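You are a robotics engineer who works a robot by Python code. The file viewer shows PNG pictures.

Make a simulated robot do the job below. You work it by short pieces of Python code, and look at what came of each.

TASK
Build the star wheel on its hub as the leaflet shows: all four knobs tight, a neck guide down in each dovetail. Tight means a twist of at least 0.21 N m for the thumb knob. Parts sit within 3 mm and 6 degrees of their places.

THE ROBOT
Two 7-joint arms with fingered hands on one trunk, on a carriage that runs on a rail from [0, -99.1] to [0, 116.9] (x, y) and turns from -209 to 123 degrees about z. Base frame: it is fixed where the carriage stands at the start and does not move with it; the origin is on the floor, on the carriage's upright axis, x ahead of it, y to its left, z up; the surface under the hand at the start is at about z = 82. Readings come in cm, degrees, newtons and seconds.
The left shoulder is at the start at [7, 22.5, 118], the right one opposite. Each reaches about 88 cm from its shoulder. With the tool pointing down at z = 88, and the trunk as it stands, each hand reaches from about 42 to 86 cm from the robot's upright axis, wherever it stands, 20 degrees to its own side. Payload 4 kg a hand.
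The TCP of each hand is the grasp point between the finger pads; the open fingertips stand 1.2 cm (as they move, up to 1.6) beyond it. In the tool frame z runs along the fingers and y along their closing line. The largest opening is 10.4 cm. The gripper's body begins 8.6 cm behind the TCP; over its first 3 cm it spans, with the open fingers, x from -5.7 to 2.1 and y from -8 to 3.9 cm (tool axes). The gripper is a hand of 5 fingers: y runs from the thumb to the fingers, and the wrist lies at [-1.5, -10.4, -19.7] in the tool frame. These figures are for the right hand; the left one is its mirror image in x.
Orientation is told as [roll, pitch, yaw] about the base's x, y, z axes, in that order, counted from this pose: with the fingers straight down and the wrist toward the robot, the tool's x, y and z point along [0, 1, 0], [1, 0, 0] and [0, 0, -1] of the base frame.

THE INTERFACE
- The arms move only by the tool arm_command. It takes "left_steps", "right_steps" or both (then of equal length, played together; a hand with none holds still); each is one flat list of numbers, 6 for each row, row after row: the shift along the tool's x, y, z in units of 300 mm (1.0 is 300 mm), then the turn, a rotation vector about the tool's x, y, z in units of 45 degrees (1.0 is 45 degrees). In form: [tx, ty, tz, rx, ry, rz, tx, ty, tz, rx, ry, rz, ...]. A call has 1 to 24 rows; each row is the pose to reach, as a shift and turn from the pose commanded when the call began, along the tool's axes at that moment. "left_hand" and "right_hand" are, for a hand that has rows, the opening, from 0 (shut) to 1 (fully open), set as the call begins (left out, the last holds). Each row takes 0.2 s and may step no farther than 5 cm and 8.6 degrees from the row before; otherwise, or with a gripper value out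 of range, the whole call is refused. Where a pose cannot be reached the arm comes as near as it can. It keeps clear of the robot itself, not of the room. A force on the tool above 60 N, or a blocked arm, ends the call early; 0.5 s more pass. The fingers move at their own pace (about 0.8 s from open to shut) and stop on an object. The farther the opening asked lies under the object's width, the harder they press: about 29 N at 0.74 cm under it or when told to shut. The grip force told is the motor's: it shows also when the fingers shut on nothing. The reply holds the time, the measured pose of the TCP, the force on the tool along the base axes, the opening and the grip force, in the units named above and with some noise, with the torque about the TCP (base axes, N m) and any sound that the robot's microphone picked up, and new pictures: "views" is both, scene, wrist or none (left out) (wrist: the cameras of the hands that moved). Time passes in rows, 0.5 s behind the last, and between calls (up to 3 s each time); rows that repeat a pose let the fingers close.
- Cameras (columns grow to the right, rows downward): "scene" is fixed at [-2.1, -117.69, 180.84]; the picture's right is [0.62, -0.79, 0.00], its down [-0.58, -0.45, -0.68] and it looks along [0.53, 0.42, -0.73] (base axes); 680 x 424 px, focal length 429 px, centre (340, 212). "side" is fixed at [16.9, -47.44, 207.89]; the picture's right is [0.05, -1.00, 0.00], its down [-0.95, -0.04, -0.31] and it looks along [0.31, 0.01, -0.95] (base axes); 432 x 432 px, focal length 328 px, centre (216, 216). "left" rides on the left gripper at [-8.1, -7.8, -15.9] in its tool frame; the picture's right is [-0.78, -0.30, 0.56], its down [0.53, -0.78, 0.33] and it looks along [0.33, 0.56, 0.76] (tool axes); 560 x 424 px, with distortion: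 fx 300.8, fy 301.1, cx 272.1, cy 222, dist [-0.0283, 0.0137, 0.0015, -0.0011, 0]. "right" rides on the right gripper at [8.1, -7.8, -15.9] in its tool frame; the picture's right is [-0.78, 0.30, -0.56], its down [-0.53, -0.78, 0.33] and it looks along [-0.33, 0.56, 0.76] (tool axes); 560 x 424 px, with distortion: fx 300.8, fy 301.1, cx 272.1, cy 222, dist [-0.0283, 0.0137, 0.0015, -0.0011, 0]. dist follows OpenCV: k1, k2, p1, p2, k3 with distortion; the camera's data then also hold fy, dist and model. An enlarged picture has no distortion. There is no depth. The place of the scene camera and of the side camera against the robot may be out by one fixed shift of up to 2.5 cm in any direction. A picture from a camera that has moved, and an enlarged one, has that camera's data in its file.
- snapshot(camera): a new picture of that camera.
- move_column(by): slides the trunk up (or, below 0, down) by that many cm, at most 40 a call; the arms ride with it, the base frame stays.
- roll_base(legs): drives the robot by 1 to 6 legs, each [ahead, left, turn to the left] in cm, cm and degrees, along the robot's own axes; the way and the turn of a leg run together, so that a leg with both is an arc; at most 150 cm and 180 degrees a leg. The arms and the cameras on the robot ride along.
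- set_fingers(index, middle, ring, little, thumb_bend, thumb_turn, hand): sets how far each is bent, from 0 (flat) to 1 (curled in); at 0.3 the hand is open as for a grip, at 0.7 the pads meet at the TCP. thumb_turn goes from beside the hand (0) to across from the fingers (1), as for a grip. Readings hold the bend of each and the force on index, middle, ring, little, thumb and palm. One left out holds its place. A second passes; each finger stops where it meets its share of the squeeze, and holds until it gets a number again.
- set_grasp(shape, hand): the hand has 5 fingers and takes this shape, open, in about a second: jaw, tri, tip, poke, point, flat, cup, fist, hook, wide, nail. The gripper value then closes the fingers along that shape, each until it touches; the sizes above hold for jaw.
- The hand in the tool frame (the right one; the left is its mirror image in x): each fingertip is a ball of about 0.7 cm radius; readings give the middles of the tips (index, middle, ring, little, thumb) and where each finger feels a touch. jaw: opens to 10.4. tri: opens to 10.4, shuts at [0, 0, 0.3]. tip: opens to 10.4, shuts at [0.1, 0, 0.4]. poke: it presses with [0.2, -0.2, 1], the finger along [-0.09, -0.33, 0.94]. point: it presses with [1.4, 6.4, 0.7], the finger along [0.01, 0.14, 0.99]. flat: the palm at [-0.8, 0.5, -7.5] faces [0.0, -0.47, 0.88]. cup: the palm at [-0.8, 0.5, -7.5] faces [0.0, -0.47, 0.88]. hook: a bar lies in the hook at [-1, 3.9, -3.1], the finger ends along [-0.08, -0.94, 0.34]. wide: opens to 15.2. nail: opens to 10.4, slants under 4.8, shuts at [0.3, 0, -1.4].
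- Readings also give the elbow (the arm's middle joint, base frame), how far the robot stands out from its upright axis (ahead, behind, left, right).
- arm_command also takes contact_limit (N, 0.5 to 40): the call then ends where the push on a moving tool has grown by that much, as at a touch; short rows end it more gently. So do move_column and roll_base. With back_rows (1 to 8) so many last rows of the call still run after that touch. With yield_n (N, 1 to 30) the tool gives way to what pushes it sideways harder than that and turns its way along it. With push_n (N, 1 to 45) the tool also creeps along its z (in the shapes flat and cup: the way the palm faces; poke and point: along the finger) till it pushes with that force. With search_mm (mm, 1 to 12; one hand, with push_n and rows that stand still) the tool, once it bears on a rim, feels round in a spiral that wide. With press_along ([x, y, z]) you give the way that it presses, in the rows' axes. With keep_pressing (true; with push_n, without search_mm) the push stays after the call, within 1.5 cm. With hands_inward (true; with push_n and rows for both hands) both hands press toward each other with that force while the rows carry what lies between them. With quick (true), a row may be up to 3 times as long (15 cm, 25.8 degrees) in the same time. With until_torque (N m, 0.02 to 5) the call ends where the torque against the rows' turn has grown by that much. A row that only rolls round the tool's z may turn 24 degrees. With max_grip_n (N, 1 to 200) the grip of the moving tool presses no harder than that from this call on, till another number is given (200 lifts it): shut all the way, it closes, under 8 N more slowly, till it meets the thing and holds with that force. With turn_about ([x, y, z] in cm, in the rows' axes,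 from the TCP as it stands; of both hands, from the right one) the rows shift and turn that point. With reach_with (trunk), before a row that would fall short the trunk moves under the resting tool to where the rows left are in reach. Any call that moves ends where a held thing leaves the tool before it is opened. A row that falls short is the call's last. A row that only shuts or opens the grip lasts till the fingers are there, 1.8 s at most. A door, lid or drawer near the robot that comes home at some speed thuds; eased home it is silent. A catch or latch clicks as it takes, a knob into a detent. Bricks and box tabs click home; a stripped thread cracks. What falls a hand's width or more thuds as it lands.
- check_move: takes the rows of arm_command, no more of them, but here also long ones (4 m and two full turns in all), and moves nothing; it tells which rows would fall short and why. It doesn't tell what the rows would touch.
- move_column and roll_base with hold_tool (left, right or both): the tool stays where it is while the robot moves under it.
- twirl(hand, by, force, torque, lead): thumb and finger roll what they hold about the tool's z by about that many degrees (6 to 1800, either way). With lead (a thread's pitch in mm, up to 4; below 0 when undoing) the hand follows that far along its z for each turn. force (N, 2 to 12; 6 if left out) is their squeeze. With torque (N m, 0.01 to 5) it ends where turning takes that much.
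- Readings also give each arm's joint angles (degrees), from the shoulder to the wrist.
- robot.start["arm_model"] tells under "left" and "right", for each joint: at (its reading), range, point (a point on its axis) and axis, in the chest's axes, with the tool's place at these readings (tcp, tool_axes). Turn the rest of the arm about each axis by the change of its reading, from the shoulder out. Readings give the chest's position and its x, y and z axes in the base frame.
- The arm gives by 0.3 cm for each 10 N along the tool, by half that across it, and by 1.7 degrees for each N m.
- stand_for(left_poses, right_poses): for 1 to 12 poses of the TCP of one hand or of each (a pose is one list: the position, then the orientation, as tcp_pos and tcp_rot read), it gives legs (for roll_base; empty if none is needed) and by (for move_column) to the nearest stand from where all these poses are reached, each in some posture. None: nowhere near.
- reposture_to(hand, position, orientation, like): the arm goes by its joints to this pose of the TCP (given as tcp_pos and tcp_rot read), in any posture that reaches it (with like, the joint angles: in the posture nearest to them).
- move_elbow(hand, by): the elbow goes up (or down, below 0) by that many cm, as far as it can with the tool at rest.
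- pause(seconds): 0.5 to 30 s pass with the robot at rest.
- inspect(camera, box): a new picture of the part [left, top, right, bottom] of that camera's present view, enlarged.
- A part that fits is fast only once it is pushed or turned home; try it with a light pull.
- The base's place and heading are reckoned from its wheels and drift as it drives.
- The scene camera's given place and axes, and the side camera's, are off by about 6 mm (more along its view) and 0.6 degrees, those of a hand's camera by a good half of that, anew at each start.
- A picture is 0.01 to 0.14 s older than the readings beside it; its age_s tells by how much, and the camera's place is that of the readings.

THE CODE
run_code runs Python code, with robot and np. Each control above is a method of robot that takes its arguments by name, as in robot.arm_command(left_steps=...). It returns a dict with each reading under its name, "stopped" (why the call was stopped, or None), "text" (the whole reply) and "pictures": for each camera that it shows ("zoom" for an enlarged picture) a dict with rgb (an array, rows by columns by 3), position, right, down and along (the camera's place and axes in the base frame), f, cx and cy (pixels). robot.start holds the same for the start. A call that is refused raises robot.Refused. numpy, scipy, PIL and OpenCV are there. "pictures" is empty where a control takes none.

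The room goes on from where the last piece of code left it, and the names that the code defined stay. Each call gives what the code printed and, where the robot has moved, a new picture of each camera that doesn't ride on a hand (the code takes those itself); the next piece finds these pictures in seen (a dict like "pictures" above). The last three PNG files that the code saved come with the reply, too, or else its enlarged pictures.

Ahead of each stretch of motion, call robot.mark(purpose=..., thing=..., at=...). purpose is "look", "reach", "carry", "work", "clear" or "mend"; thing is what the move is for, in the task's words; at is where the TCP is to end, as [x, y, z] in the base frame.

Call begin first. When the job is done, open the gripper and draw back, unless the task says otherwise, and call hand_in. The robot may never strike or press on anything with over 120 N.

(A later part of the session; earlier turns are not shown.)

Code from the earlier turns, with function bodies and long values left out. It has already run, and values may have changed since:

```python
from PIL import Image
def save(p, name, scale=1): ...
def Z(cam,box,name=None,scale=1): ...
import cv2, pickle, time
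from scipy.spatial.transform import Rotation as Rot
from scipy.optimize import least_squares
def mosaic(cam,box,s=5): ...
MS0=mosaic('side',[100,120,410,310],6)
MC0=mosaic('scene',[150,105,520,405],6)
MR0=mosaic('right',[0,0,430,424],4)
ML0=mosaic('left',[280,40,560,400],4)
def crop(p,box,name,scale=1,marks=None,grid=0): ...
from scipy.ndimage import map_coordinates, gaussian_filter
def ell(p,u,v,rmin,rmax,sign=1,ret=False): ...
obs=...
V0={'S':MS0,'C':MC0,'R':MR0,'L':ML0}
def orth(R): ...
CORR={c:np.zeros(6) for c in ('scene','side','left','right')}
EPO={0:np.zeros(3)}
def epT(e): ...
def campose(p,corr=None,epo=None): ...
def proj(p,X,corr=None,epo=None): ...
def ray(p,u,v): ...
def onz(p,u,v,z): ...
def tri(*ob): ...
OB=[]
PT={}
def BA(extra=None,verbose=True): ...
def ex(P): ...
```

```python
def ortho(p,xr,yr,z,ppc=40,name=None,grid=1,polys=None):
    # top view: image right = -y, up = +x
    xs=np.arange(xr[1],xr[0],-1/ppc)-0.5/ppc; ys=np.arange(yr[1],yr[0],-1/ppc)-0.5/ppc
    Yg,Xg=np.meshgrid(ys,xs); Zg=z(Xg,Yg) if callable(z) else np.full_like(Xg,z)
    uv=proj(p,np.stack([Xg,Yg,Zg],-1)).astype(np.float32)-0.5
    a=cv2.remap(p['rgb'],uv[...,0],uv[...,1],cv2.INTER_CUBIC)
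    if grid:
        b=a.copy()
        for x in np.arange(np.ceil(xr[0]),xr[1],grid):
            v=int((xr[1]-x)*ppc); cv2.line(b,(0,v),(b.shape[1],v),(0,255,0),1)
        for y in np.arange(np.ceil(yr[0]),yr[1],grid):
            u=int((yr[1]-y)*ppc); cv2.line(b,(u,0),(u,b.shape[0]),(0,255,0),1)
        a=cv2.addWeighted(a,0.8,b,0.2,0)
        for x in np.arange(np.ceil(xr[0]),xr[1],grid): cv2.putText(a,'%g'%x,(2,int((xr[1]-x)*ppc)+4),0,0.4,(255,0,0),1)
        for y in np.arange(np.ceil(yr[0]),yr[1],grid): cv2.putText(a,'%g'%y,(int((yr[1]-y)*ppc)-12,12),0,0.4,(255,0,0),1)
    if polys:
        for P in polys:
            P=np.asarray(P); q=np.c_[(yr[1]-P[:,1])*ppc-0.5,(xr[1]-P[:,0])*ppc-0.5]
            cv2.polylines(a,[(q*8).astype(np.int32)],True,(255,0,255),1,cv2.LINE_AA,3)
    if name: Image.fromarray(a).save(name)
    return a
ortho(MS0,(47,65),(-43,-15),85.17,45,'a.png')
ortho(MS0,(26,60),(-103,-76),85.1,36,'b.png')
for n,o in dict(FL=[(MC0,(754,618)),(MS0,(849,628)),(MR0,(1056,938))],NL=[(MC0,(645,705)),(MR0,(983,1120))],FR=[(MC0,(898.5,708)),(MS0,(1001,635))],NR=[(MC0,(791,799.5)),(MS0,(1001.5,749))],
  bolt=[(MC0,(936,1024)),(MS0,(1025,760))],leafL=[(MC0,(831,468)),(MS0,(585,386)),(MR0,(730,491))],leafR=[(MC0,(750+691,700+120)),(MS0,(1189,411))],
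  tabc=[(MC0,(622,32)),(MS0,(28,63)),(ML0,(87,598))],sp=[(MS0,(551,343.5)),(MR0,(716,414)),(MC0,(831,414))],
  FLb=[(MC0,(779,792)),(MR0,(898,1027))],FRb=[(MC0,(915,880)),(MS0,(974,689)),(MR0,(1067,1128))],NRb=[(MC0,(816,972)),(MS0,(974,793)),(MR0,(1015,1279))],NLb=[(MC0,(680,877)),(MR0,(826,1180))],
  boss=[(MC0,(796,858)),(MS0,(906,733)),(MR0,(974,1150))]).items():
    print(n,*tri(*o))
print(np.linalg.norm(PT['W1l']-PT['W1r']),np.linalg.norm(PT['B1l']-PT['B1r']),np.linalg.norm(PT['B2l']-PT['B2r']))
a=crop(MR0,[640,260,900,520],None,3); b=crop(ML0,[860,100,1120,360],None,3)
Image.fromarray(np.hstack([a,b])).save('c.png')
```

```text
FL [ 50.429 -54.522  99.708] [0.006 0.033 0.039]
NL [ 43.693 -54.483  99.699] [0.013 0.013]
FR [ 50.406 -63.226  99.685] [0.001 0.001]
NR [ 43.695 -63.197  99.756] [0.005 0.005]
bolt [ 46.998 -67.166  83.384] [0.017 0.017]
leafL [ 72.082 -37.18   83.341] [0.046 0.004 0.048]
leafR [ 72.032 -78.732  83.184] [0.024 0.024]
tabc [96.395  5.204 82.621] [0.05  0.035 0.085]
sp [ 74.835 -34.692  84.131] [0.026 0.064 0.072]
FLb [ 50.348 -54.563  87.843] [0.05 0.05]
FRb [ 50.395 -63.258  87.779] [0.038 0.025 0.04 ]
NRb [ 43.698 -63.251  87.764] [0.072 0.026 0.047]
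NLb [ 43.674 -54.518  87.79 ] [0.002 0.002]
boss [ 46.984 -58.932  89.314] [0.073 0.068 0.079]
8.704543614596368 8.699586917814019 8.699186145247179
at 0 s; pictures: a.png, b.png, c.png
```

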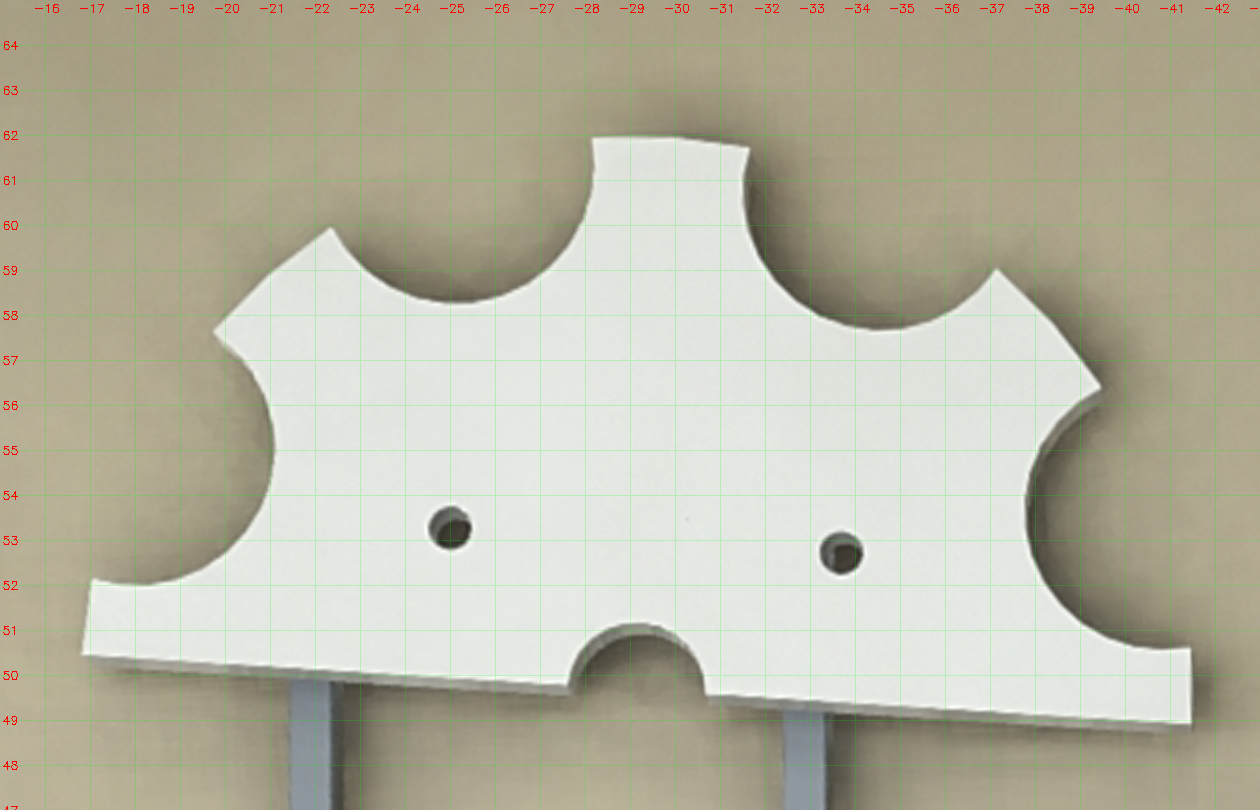

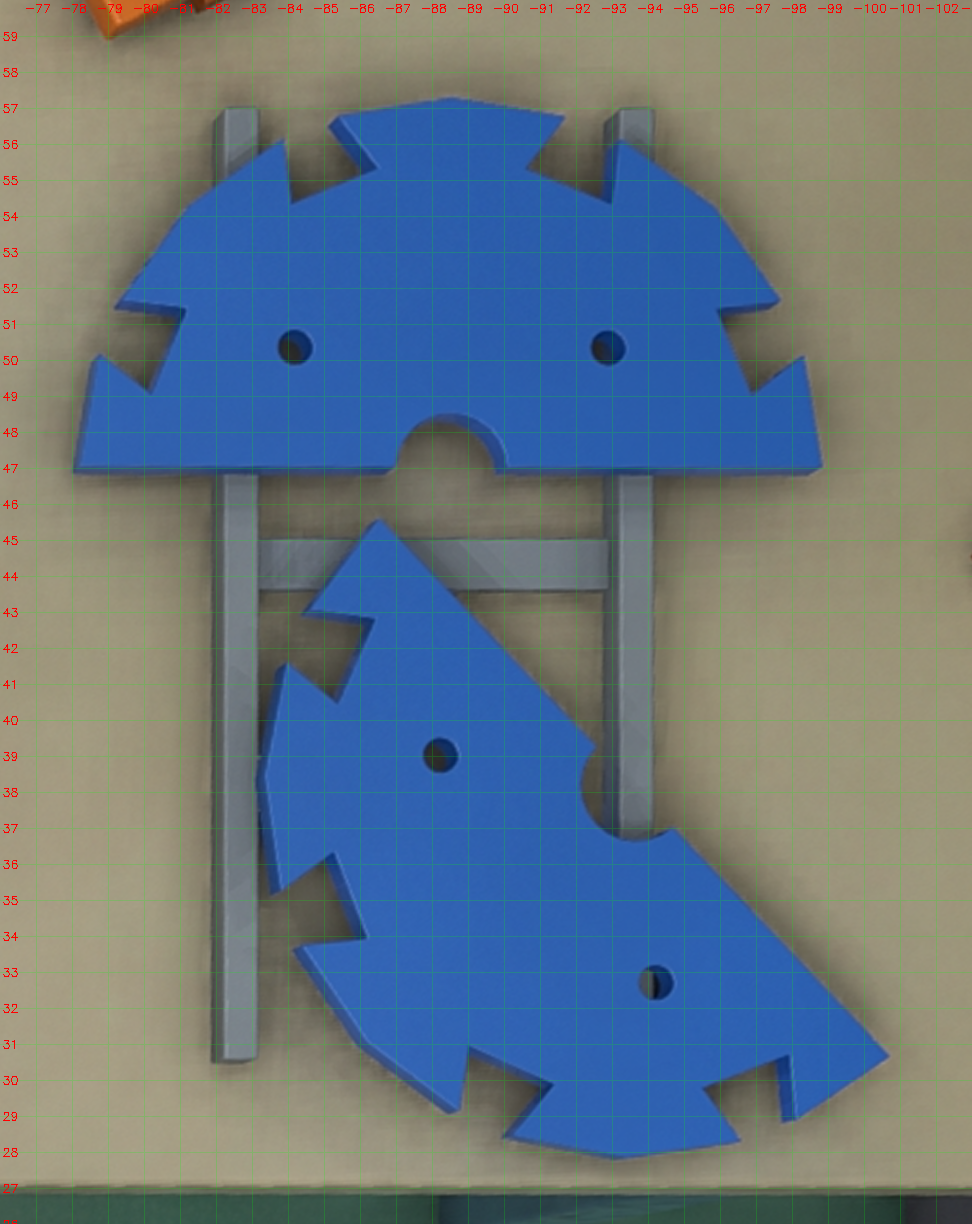

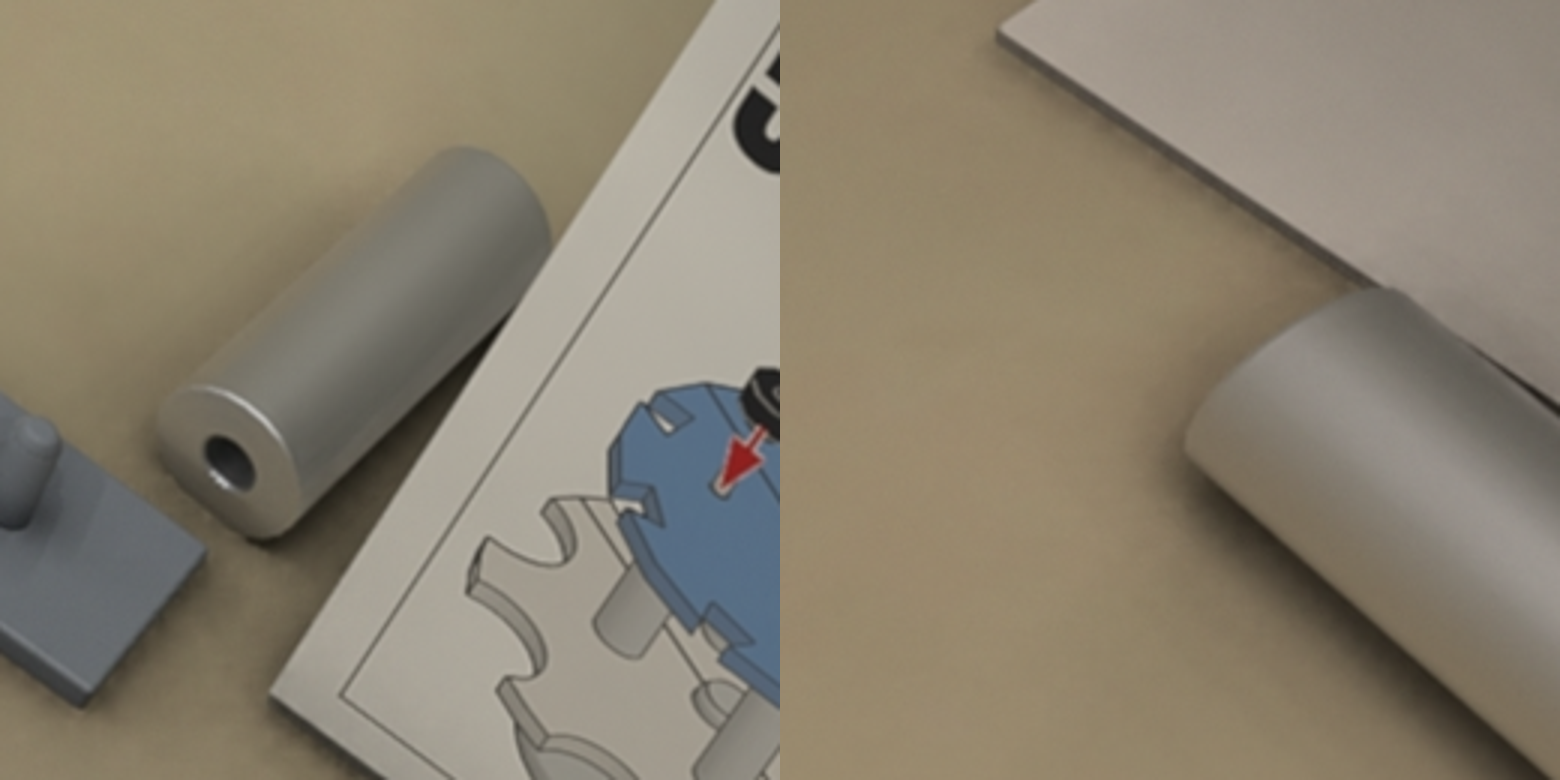

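```python
def tile(ims,n):
    h=max(i.shape[0] for i in ims); w=max(i.shape[1] for i in ims)
    out=np.zeros((h*((len(ims)+n-1)//n),w*n,3),np.uint8)
    for k,i in enumerate(ims): out[(k//n)*h:(k//n)*h+i.shape[0],(k%n)*w:(k%n)*w+i.shape[1]]=i
    return out
gs=[(980,595),(1080,480),(1230,552),(1348,315),(1447,472),(1700,450),(1652,798),(1073,882)]
GP=[onz(MS0,u,v,84.5) for u,v in gs]; print(np.array(GP))
ims=[]
for X in GP:
    u,v=proj(MC0,X); ims.append(crop(MC0,[u-90,v-80,u+90,v+80],None,2.2))
Image.fromarray(tile(ims,4)).save('a.png')
ims=[]
for X in GP:
    u,v=proj(MS0,X); ims.append(crop(MS0,[u-62,v-62,u+62,v+62],None,3.2))
Image.fromarray(tile(ims,4)).save('b.png')
a=crop(MR0,[1000,930,1160,1110],None,4); b=crop(MR0,[1560,1500,1720,1680],None,4)
Image.fromarray(np.hstack([a,b])).save('c.png')
```

```text
[[  57.709  -64.142   84.5  ]
 [  66.101  -70.885   84.5  ]
 [  61.393  -80.726   84.5  ]
 [  79.09   -89.632   84.5  ]
 [  67.7    -95.558   84.5  ]
 [  70.005 -112.751   84.5  ]
 [  45.892 -106.865   84.5  ]
 [  39.001  -69.905   84.5  ]]
at 0 s; pictures: a.png, b.png, c.png
```

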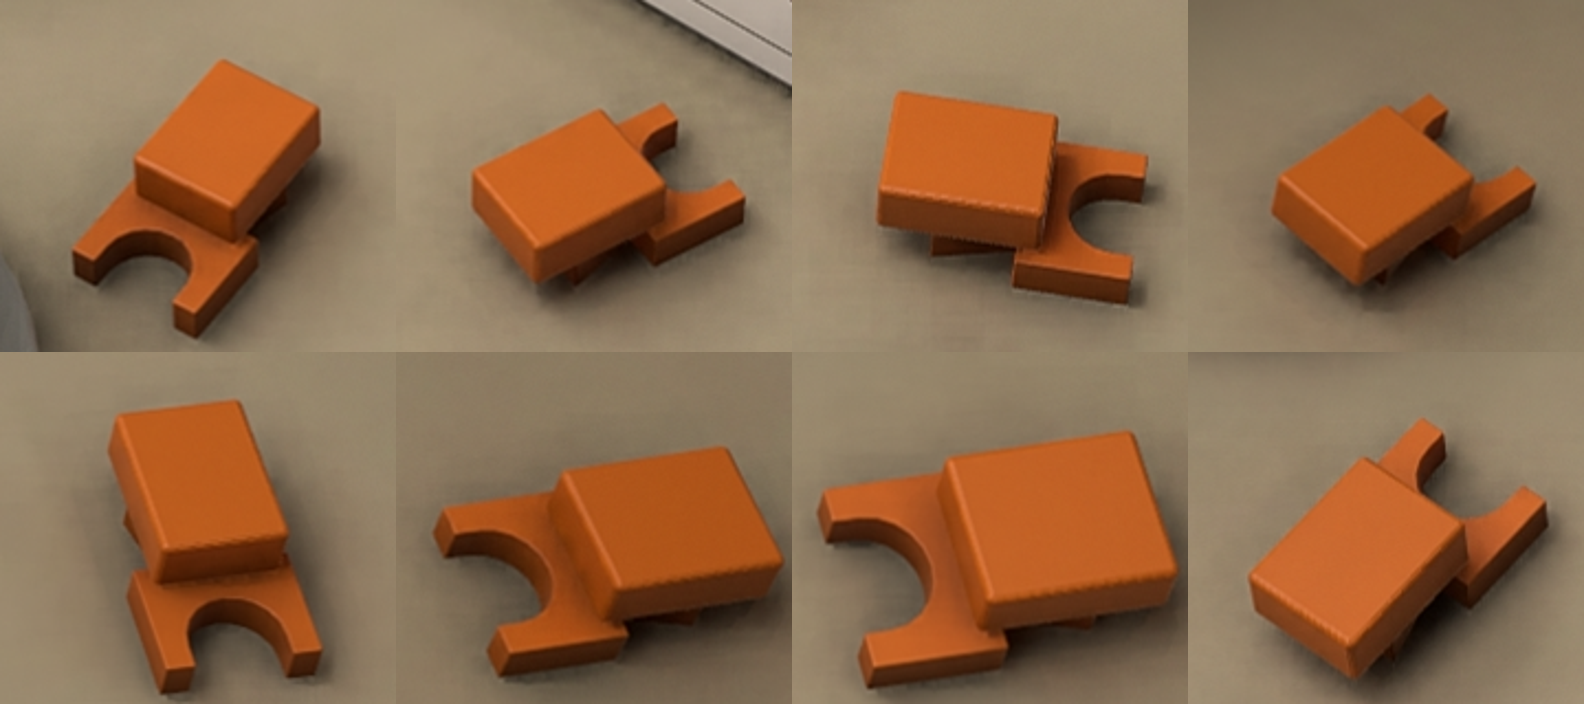

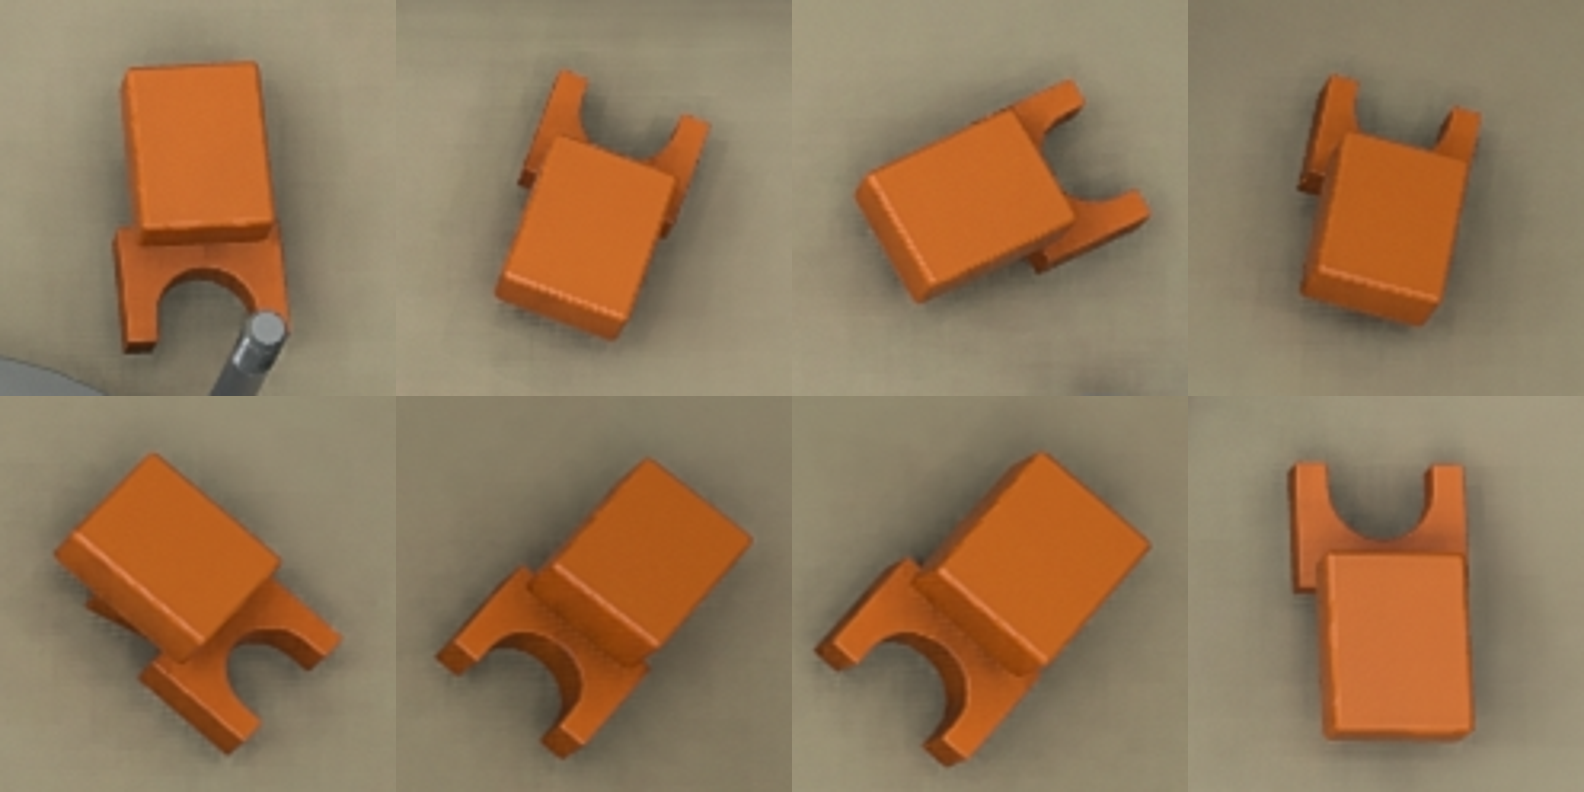

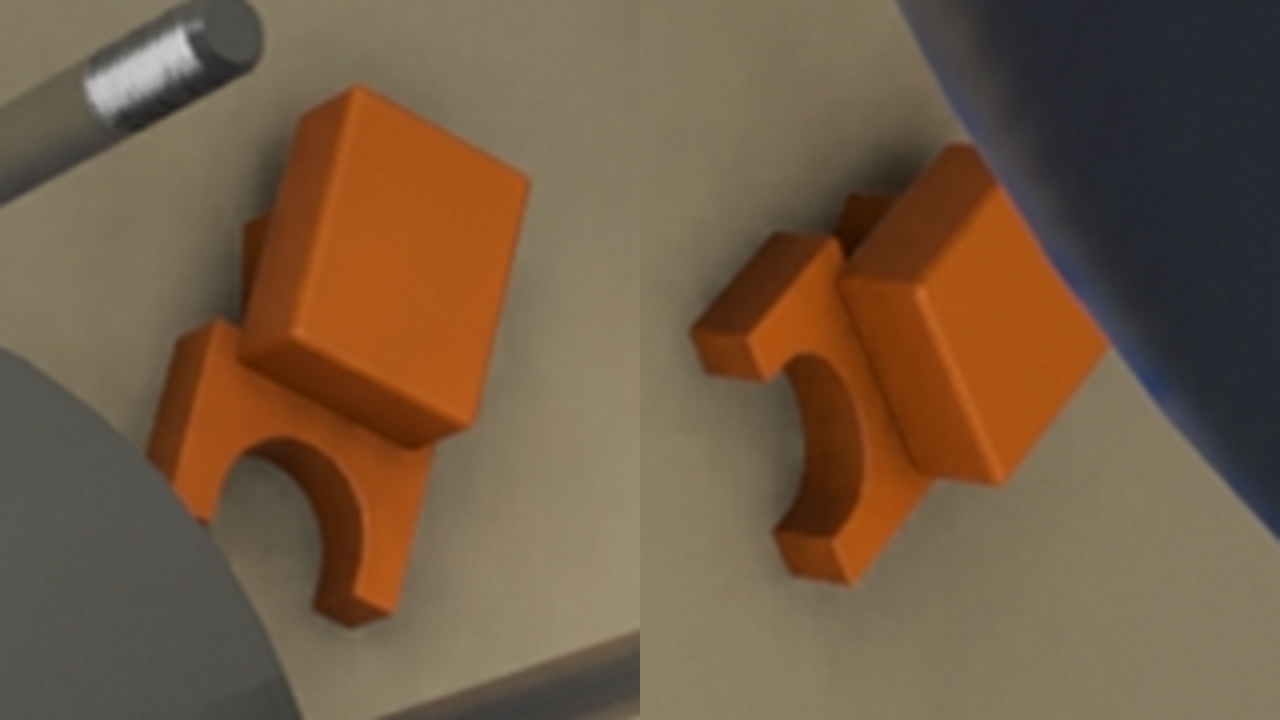

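```python
X=GP[6]; uc,vc=proj(MC0,X); us,vs=proj(MS0,X)
fc=lambda u,v:(int(uc-90)+(u-792)/2.2,int(vc-80)+(v-352)/2.2); fs=lambda u,v:(int(us-62)+(u-792)/3.2,int(vs-62)+(v-396)/3.2)
Q=[tri((MC0,fc(*a)),(MS0,fs(*b))) for a,b in [((945,460),(938,566)),((1131,432),(1043,453)),((1174,568),(1148,544)),((984,600),(1044,660)),((822,490),(830,640)),((834,517),(857,660)),((862,637),(940,733)),((873,667),(967,755)),((869,687),(948,767))]]
for q in Q: print(*q)
Q=np.array([q[0] for q in Q]); c=Q[:4].mean(0); e=(Q[0]+Q[3]-Q[1]-Q[2])[:2]; e/=np.linalg.norm(e); n=np.array([-e[1],e[0]])
loc=lambda P:np.array([(P-c)[:2]@e,(P-c)[:2]@n,P[2]])
for q in Q: print(loc(q))
print(loc(onz(MC0,*fc(1003,665),82.9)),loc(onz(MC0,*fc(1094,627),82.9)),loc(onz(MC0,*fc(932,590),83.8)))
print('leaf top',tri((MS0,(1284,4)),(MC0,(1665,262))), )
print(onz(ML0,933,111,83.2),onz(ML0,1060,194,83.2))
print(onz(MS0,564,228,85.4),onz(MS0,551,334,85.4))
ortho(MS0,(50,59),(-95,-86),85.1,110,'a.png')
crop(MC0,[800,0,1800,900],'b.png')
```

```text
[  46.324 -105.634   84.969] [0.062 0.062]
[  48.769 -107.991   85.023] [0.007 0.007]
[  46.983 -109.846   85.06 ] [0.004 0.004]
[  44.495 -107.507   84.99 ] [0.073 0.073]
[  45.077 -103.984   83.604] [0.023 0.023]
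[  44.685 -104.432   83.737] [0. 0.]
[  43.247 -105.985   83.535] [0.075 0.075]
[  42.821 -106.429   83.653] [0.055 0.055]
[  42.782 -106.449   82.822] [0. 0.]
[ 1.686 -1.309 84.969]
[-1.71  -1.288 85.023]
[-1.695  1.288 85.06 ]
[ 1.719  1.309 84.99 ]
[ 3.726 -1.644 83.604]
[ 3.701 -1.049 83.737]
[ 3.673  1.067 83.535]
[ 3.675  1.682 83.653]
[ 3.689  1.723 82.822]
[ 1.22   1.706 82.9  ] [-0.604  1.263 82.9  ] [ 2.336  0.549 83.8  ]
leaf top (array([ 86.702, -78.611, 109.206]), array([0.004, 0.004]))
[ 90.895 -37.12   83.2  ] [ 84.239 -37.16   83.2  ]
[ 83.071 -35.181  85.4  ] [ 74.946 -34.796  85.4  ]
at 0 s; pictures: a.png, b.png
```

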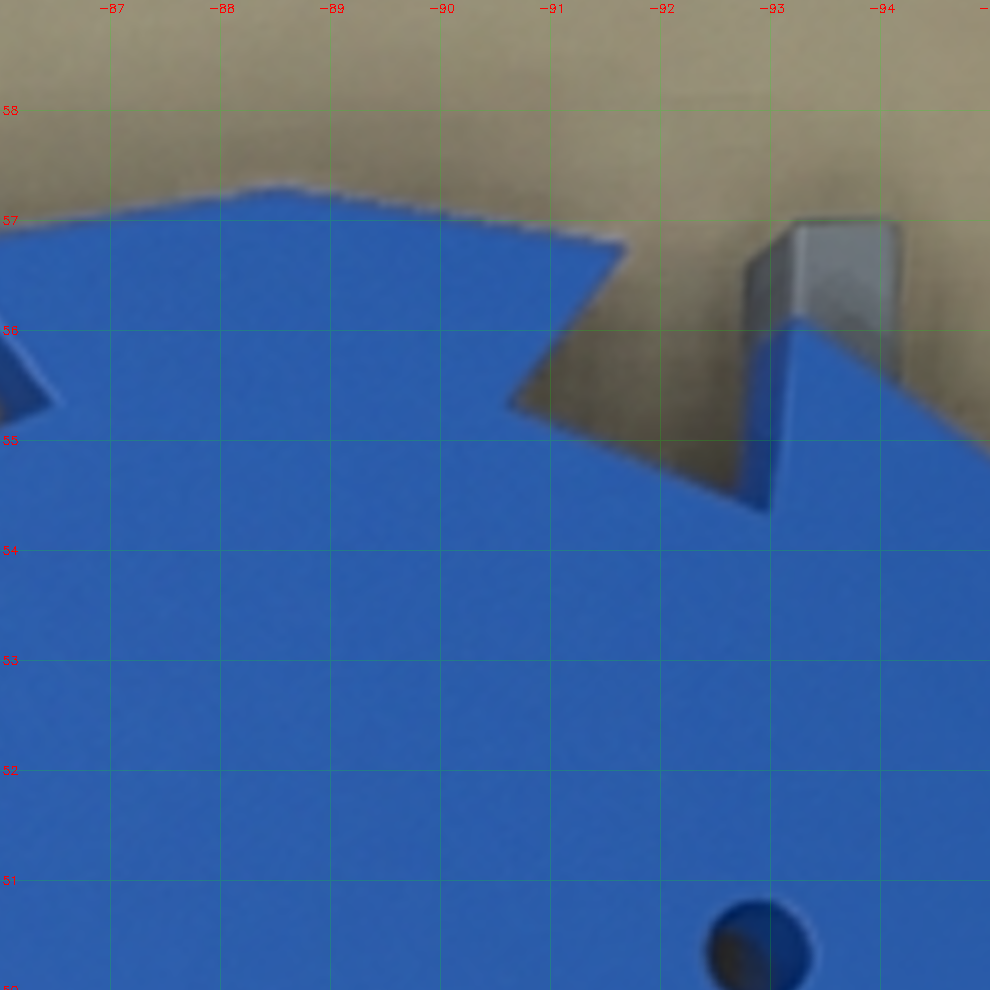

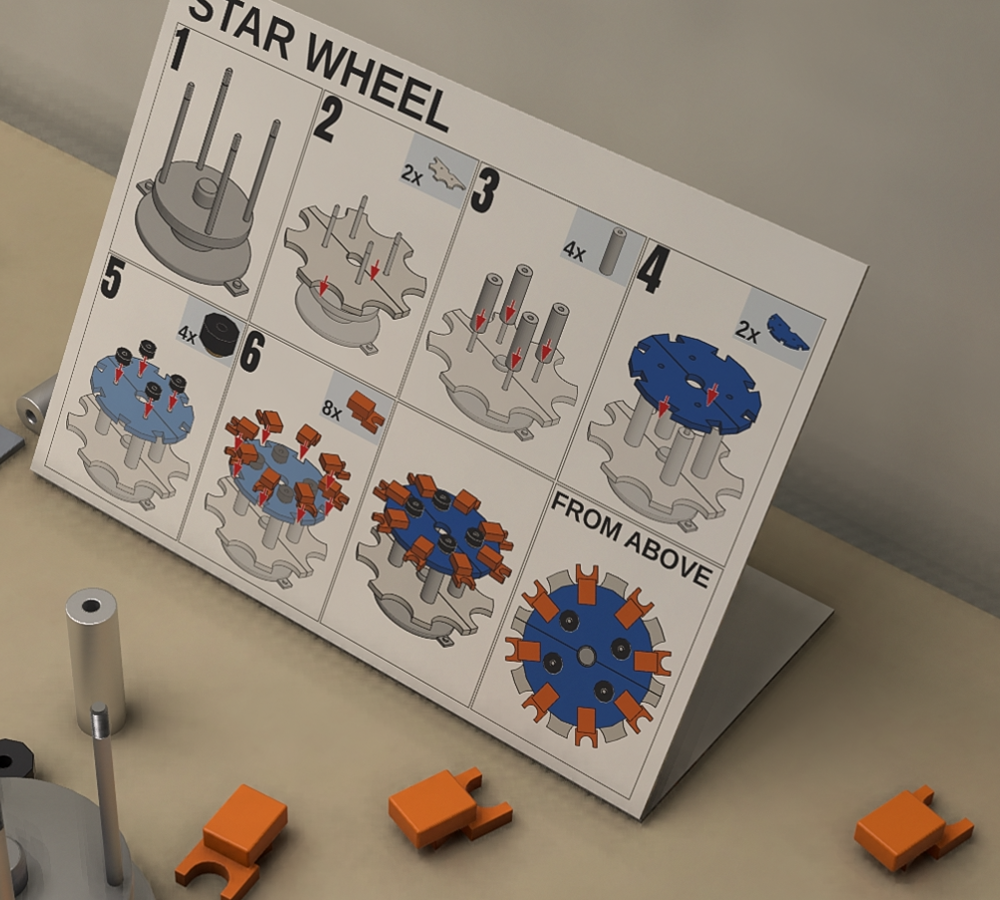

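```python
def T(pos,R=None,yaw=None):
    M=np.eye(4); M[:3,3]=pos
    if R is not None: M[:3,:3]=R
    if yaw is not None: M[:3,:3]=Rot.from_euler('z',yaw,degrees=True).as_matrix()
    return M
def ap(M,P): return np.asarray(P,float)@M[:3,:3].T+M[:3,3]
inv=np.linalg.inv
def desc(M): return np.r_[M[:3,3],Rot.from_matrix(M[:3,:3]).as_euler('xyz',degrees=True)].round(2)
def arc(c,r,a0,a1,n=12): a=np.radians(np.linspace(a0,a1,n)); return np.c_[c[0]+r*np.cos(a),c[1]+r*np.sin(a)]
def guide_model(s):
    L,W,H,h,fx0,fx1,fw,nr,nc,dx,dw,dn=s   # origin: under the cap's centre, at the bottom; x toward the fork
    cap=np.array([[-L,-W],[L,-W],[L,W],[-L,W]])
    fork=np.vstack([[[fx0,-fw],[fx1,-fw],[fx1,-nr]],arc((nc,0),nr,-90,-270,13),[[fx1,nr],[fx1,fw],[fx0,fw]]])
    dv=np.array([[dx,-dw],[fx0,-dn],[fx0,dn],[dx,dw]])
    return [(cap,h,H),(fork,0,h),(dv,0,h)]
def samples(model,step=0.25,top=False):
    P=[];D=[]
    for poly,z0,z1 in model:
        n=len(poly)
        for i in range(n):
            a,b=poly[i],poly[(i+1)%n]; l=np.linalg.norm(b-a); k=max(1,int(round(l/step))) if not isinstance(step,int) else step
            for z in ((z1,) if top else (z0,z1)):
                for t in (np.arange(k)+0.5)/k: P.append([*(a+t*(b-a)),z]); D.append([*((b-a)/l),0])
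            if not top:
                for t in (0.3,0.7): P.append([*a,z0+t*(z1-z0)]); D.append([0,0,1])
    return np.array(P),np.array(D,float)
def render(p,M,model,top=False):
    allp=np.vstack([proj(p,ap(M,np.c_[poly,np.full(len(poly),z)])) for poly,z0,z1 in model for z in (z0,z1)])
    o=np.maximum(allp.min(0)-10,-50); sz=(np.minimum(allp.max(0)+10,np.array(p['rgb'].shape[1::-1])+50)-o)
    k=3 if sz.max()<500 else 1.5
    m=np.zeros((max(int(sz[1]*k),1),max(int(sz[0]*k),1)),np.uint8)
    f=lambda q:np.round(((q-o)*k-0.5)*16).astype(np.int32)
    for poly,z0,z1 in model:
        a=proj(p,ap(M,np.c_[poly,np.full(len(poly),z0)])); b=proj(p,ap(M,np.c_[poly,np.full(len(poly),z1)]))
        cv2.fillPoly(m,[f(b)],1,8,4)
        if top: continue
        cv2.fillPoly(m,[f(a)],1,8,4)
        for i in range(len(poly)):
            j=(i+1)%len(poly); cv2.fillPoly(m,[f(np.array([a[i],a[j],b[j],b[i]]))],1,8,4)
    return lambda q:map_coordinates(m,[(q[:,1]-o[1])*k-0.5,(q[:,0]-o[0])*k-0.5],order=0)>0
def chan(p,kind):
    key='ch_'+kind
    if key not in p:
        a=cv2.GaussianBlur(p['rgb'].astype(np.float32),(0,0),0.6); R,G,B=a[...,0],a[...,1],a[...,2]; S=a.sum(2)+25
        if kind=='orange': c=np.clip(((R-G)/S-0.06)/0.17,0,1.1)
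        elif kind=='blue': c=np.clip(((B-R)/S-0.02)/0.25,0,1.1)
        elif kind=='white': c=B/90
        elif kind=='black': c=-np.minimum(a.mean(2),150)/60
        p[key]=c.astype(np.float32)
    return p[key]
def matches(p,M,model,kind,rng,step=0.25,top=False):
    P,D=samples(model,step,top); u=proj(p,ap(M,P)); d=proj(p,ap(M,P+0.01*D))-u; d/=np.linalg.norm(d,axis=1)[:,None]+1e-12; n=np.c_[-d[:,1],d[:,0]]
    ins=render(p,M,model,top); a=ins(u+1.3*n); b=ins(u-1.3*n); ok=a!=b; n[a]*=-1
    ok&=~ins(u+3.5*n)&ins(u-3.5*n)
    H,W=p['rgb'].shape[:2]; ok&=(u[:,0]>rng+4)&(u[:,0]<W-rng-4)&(u[:,1]>rng+4)&(u[:,1]<H-rng-4)
    idx=np.where(ok)[0]; u=u[idx]; n=n[idx]
    if len(idx)==0: return idx,u,n
    ts=np.arange(-rng-3,rng+3.01,0.25); Q=u[:,None]+ts[None,:,None]*n[:,None]
    s=map_coordinates(chan(p,kind),[Q[...,1]-0.5,Q[...,0]-0.5],order=1); g=-np.gradient(gaussian_filter(s,(0,3.5)),axis=1)*4
    k=(g[:,12:-12]*(1-0.3*(ts[12:-12]/rng)**2)).argmax(1)+12; r=np.arange(len(k))
    good=(g[r,k]>0.06)&(k>12)&(k<len(ts)-13)
    if kind in('orange','blue'): good&=(s[r,k-11]>0.55)&(s[r,k+11]<0.45)
    if kind=='white': good&=s[r,k-11]>1.65
    return idx[good],(u+ts[k][:,None]*n)[good],n[good]
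def dM(x,M,c=np.zeros(3)):
    c=ap(M,c); N=M.copy(); Rr=Rot.from_rotvec(x[3:6]).as_matrix(); N[:3,:3]=Rr@M[:3,:3]; N[:3,3]=Rr@(M[:3,3]-c)+c+x[:3]; return N
def fit(views,M,model,kind,prior=(1,1,1,5,5,10),rngs=(0.5,0.3,0.15,0.1),step=0.25,top=False,verbose=True,c=np.zeros(3)):
    M0=M.copy(); x=np.zeros(6); sg=np.r_[prior[:3],np.radians(prior[3:])]; P,_=samples(model,step,top)
    for rg in rngs:
        ms=[]
        for p in views:
            ppc=p['f']/np.linalg.norm(campose(p)[1]-M[:3,3]); ms.append((p,ppc,*matches(p,M,model,kind,max(2.5,rg*ppc),step,top)))
        def res(x):
            N=dM(x,M0,c); return np.concatenate([((proj(p,ap(N,P[i]))-q)*n).sum(1)/max(0.5,0.015*ppc)*p.get('w',1) for p,ppc,i,q,n in ms if len(i)]+[x/sg])
        s=least_squares(res,x,loss='soft_l1' if rg>0.2 else 'cauchy',f_scale=1.5,x_scale=sg); x=s.x; M=dM(x,M0,c)
    if verbose: print(desc(M),[(p['cam'][:2],len(i),round(float(np.median(np.abs(((proj(p,ap(M,P[i]))-q)*n).sum(1)))/ppc*10),2) if len(i) else None) for p,ppc,i,q,n in ms])
    return M
def draw(p,items,name=None,size=700,pad=25,box=None,top=False):
    L=[]
    for M,model in items:
        for poly,z0,z1 in model:
            for z in ((z1,) if top else (z0,z1)): L.append(proj(p,ap(M,np.c_[poly,np.full(len(poly),z)])))
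    A=np.vstack(L)
    if box is None: box=[*(A.min(0)-pad),*(A.max(0)+pad)]
    box=[int(b) for b in box]; k=size/max(box[2]-box[0],box[3]-box[1]); a=crop(p,box,None,k).copy()
    for q in L: cv2.polylines(a,[(((q-box[:2])*k-0.5)*8).astype(np.int32)],True,(0,255,0),1,cv2.LINE_AA,3)
    if name: Image.fromarray(a).save(name)
    return a
GS=np.array([1.73,1.33,2.15,0.9,1.22,3.7,1.7,1.07,3.35,-0.6,1.22,0.75]); GM=guide_model(GS)
TZ=82.85
caps=[(980,576),(1079,489),(1223,552),(1349,320),(1440,459),(1720,435),(1670,784),(1077,895)]; forks=[(981,635),(1093,450),(1268,536),(1354,285),(1472,502),(1672,482),(1620,830),(1071,845)]
GT=[]
for a,b in zip(caps,forks):
    A=onz(MS0,*a,85.0); B=onz(MS0,*b,83.7); M=T([A[0],A[1],TZ],yaw=np.degrees(np.arctan2(*(B-A)[1::-1])))
    GT.append(fit([MS0,MC0],M,GM,'orange',prior=(1,1,.3,.1,.1,10),step=3))
Image.fromarray(tile([draw(MC0,[(M,GM)],size=380,pad=10) for M in GT],4)).save('a.png')
```

```text
[  58.74  -64.13   82.92    0.1     0.05 -174.27] [('si', 71, 0.19), ('sc', 67, 0.13)]
[ 65.35 -70.71  82.81  -0.07   0.03 -20.05] [('si', 101, 0.22), ('sc', 58, 0.16)]
[ 61.32 -80.22  82.81  -0.05  -0.   -62.84] [('si', 79, 0.18), ('sc', 83, 0.23)]
[ 78.5  -89.59  82.82  -0.02   0.07 -14.52] [('si', 70, 0.2), ('sc', 39, 0.12)]
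[  68.59  -95.01   82.84   -0.09    0.05 -133.4 ] [('si', 91, 0.36), ('sc', 70, 0.24)]
[  70.85 -113.89   82.88    1.44    1.4   137.42] [('si', 92, 0.33), ('sc', 67, 0.11)]
[  46.62 -107.82   82.9     0.94    0.95  136.69] [('si', 82, 0.3), ('sc', 71, 0.18)]
[ 38.06 -70.06  82.87  -0.01  -0.01   1.33] [('si', 81, 0.17), ('sc', 64, 0.22)]
at 0 s; pictures: a.png
```

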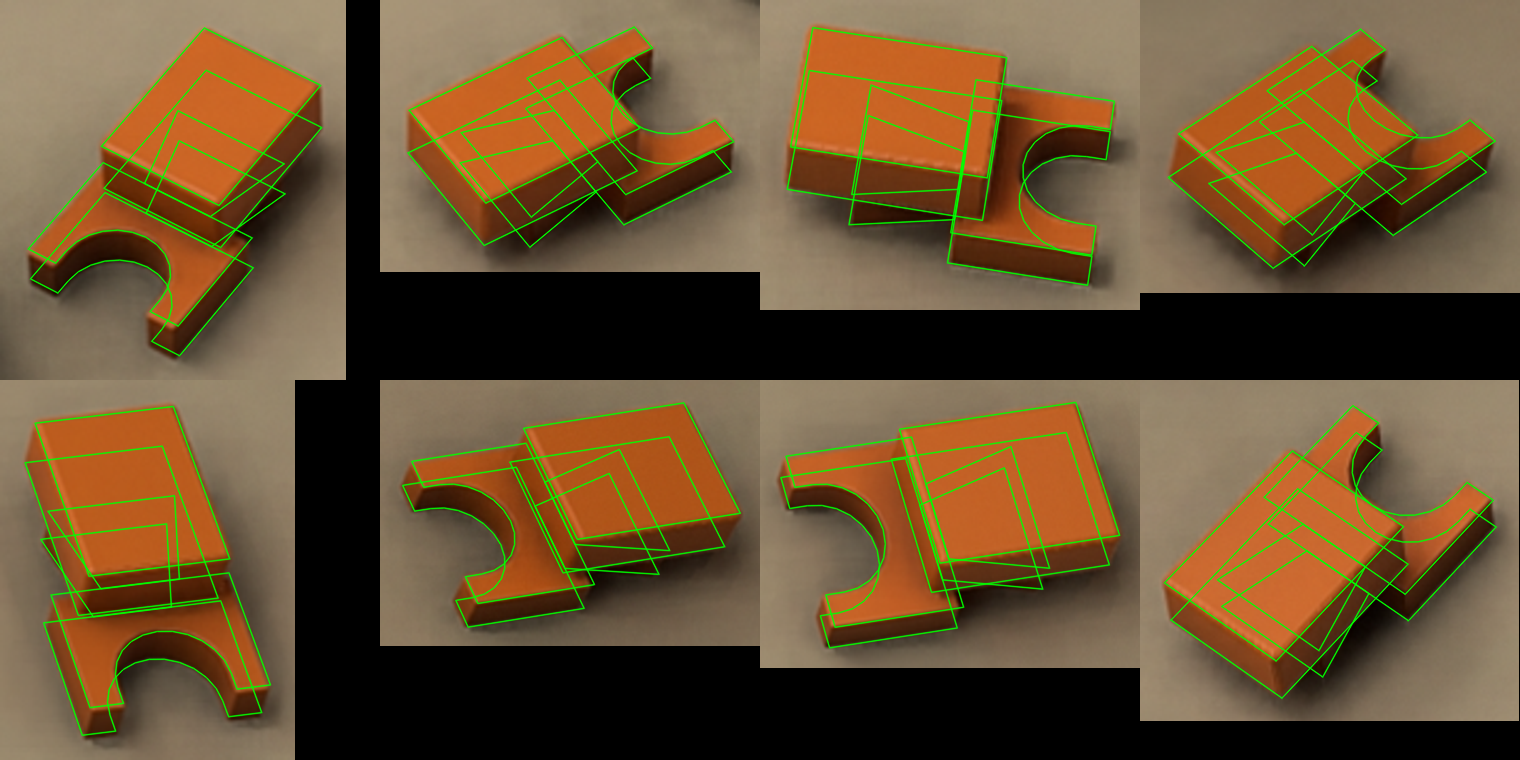

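```python
def fitshape(mk,s0,ssig,items,kind,step,top=False,rngs=(0.2,0.12,0.1),prior=(1,1,.1,.05,.05,10)):
    s=np.array(s0,float); Ms=[M.copy() for M,_ in items]; M0=[M.copy() for M in Ms]; sg=np.r_[prior[:3],np.radians(prior[3:])]
    x=np.r_[s,np.zeros(6*len(Ms))]; ns=len(s)
    for rg in rngs:
        ms=[]
        for j,(_,views) in enumerate(items):
            for p in views:
                ppc=p['f']/np.linalg.norm(campose(p)[1]-Ms[j][:3,3]); ms.append((j,p,ppc,*matches(p,Ms[j],mk(s),kind,max(2.5,rg*ppc),step,top)))
        def res(x):
            P,_=samples(mk(x[:ns]),step,top); N=[dM(x[ns+6*j:ns+6*j+6],M0[j]) for j in range(len(Ms))]
            return np.concatenate([((proj(p,ap(N[j],P[i]))-q)*n).sum(1)/max(0.5,0.015*ppc) for j,p,ppc,i,q,n in ms if len(i)]+[(x[:ns]-s0)/ssig,x[ns:]/np.tile(sg,len(Ms))])
        r=least_squares(res,x,loss='soft_l1',f_scale=1.5,x_scale='jac'); x=r.x; s=x[:ns]; Ms=[dM(x[ns+6*j:ns+6*j+6],M0[j]) for j in range(len(Ms))]
    print('shape',s,'med',np.median(np.abs(r.fun)))
    for M in Ms: print(desc(M))
    return s,Ms
flat=lambda M,z=None:T([M[0,3],M[1,3],M[2,3] if z is None else z],yaw=desc(M)[5])
GS,GT=fitshape(guide_model,GS,0.1,[(flat(M,TZ),[MS0,MC0]+([MR0] if i==0 else [])) for i,M in enumerate(GT)],'orange',3); GM=guide_model(GS)
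# plates: origin at wheel centre on the TOP face, x toward the round side
def white_model(s):
    R,rp,Rp,rn,e,th=s; pts=[[e,-np.sqrt(R*R-e*e)]]
    for a in (-67.5,-22.5,22.5,67.5):
        al=np.degrees(np.arccos((R*R+Rp*Rp-rp*rp)/(2*R*Rp))); be=np.degrees(np.arccos((rp*rp+Rp*Rp-R*R)/(2*rp*Rp)))
        c=Rp*np.array([np.cos(np.radians(a)),np.sin(np.radians(a))])
        pts+=list(arc(c,rp,a+180+be,a+180-be,17))
        if a<67: pts.append(R*np.array([np.cos(np.radians(a+22.5)),np.sin(np.radians(a+22.5))]))
    pts.append([e,np.sqrt(R*R-e*e)]); b=np.degrees(np.arccos(e/rn)); pts+=list(arc((0,0),rn,b,-b,13))
    return [(np.array(pts),-th,0)]
def blue_model(s):
    R,r0,w0,r1,w1,rn,e,th=s; pts=[[e,-R]]
    for a in (-67.5,-22.5,22.5,67.5):
        c,sn=np.cos(np.radians(a)),np.sin(np.radians(a)); Rm=np.array([[c,-sn],[sn,c]])
        pts+=[Rm@q for q in ([r1,-w1],[r0,-w0],[r0,w0],[r1,w1])]
        if a<67: pts.append(R*np.array([np.cos(np.radians(a+22.5)),np.sin(np.radians(a+22.5))]))
    pts.append([e,R]); b=np.degrees(np.arccos(e/rn)); pts+=list(arc((0,0),rn,b,-b,13))
    return [(np.array(pts),-th,0)]
def fromholes(l,r,d=3.36):
    n=(l-r)/np.linalg.norm(l-r); e=np.array([n[1],-n[0],0]); c=(l+r)/2-d*e; return T(c,yaw=np.degrees(np.arctan2(e[1],e[0])))
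PT['W2l']=onz(MS0,*obs['S']['W2l'],85.175)
W1=fromholes(PT['W1l'],PT['W1r']);W2=fromholes(PT['W2l'],PT['W2r']);B1=fromholes(PT['B1l'],PT['B1r']);B2=fromholes(PT['B2r'],PT['B2l'])
WS,(W1,W2)=fitshape(white_model,np.array([12.35,3.4,12.35,1.55,0.03,1.0]),0.2,[(W1,[MS0,MC0,MR0]),(W2,[MS0,MC0,MR0])],'white',3,top=True,prior=(.02,.02,.02,.05,.05,.1))
BS,(B1,B2)=fitshape(blue_model,np.array([10.3,8.52,1.28,10.25,0.85,1.55,0.03,0.8]),0.2,[(B1,[MS0,MC0,MR0]),(B2,[MS0,MC0,MR0])],'blue',4,prior=(.02,.02,.02,.3,.3,.1))
WM=white_model(WS);BM=blue_model(BS)
draw(MC0,[(B1,BM),(B2,BM)],'a.png',1100); draw(MC0,[(W1,WM)],'b.png',1100)
```

```text
shape [ 1.739  1.339  2.253  0.903  1.244  3.723  1.663  1.039  3.272 -0.574  1.24   0.788] med 0.46462948258996023
[  58.74  -64.14   82.87    0.01    0.   -174.69]
[ 65.33 -70.71  82.81  -0.     0.02 -19.9 ]
[ 61.3  -80.23  82.84   0.     0.   -62.72]
[ 78.49 -89.6   82.8    0.     0.02 -14.39]
[  68.6   -95.03   82.79    0.     -0.   -133.33]
[  70.85 -113.85   82.81    0.      0.    137.91]
[  46.6  -107.79   82.84    0.01    0.01  136.8 ]
[ 38.06 -70.07  82.86   0.01   0.01   1.55]
shape [12.359  3.074 12.367  1.539  0.047  1.   ] med 0.15212919738526287
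[ 49.62 -29.15  85.18  -0.01   0.05  -3.58]
[ 29.91 -27.12  85.19   0.04  -0.01   3.07]
shape [10.307  8.515  1.265 10.256  0.826  1.514  0.069  0.98 ] med 0.5540522920084369
[ 47.   -88.55  85.1    0.12   0.16  -0.05]
[ 38.18 -93.68  85.13  -0.01  -0.18 133.53]
at 0 s; pictures: a.png, b.png
```

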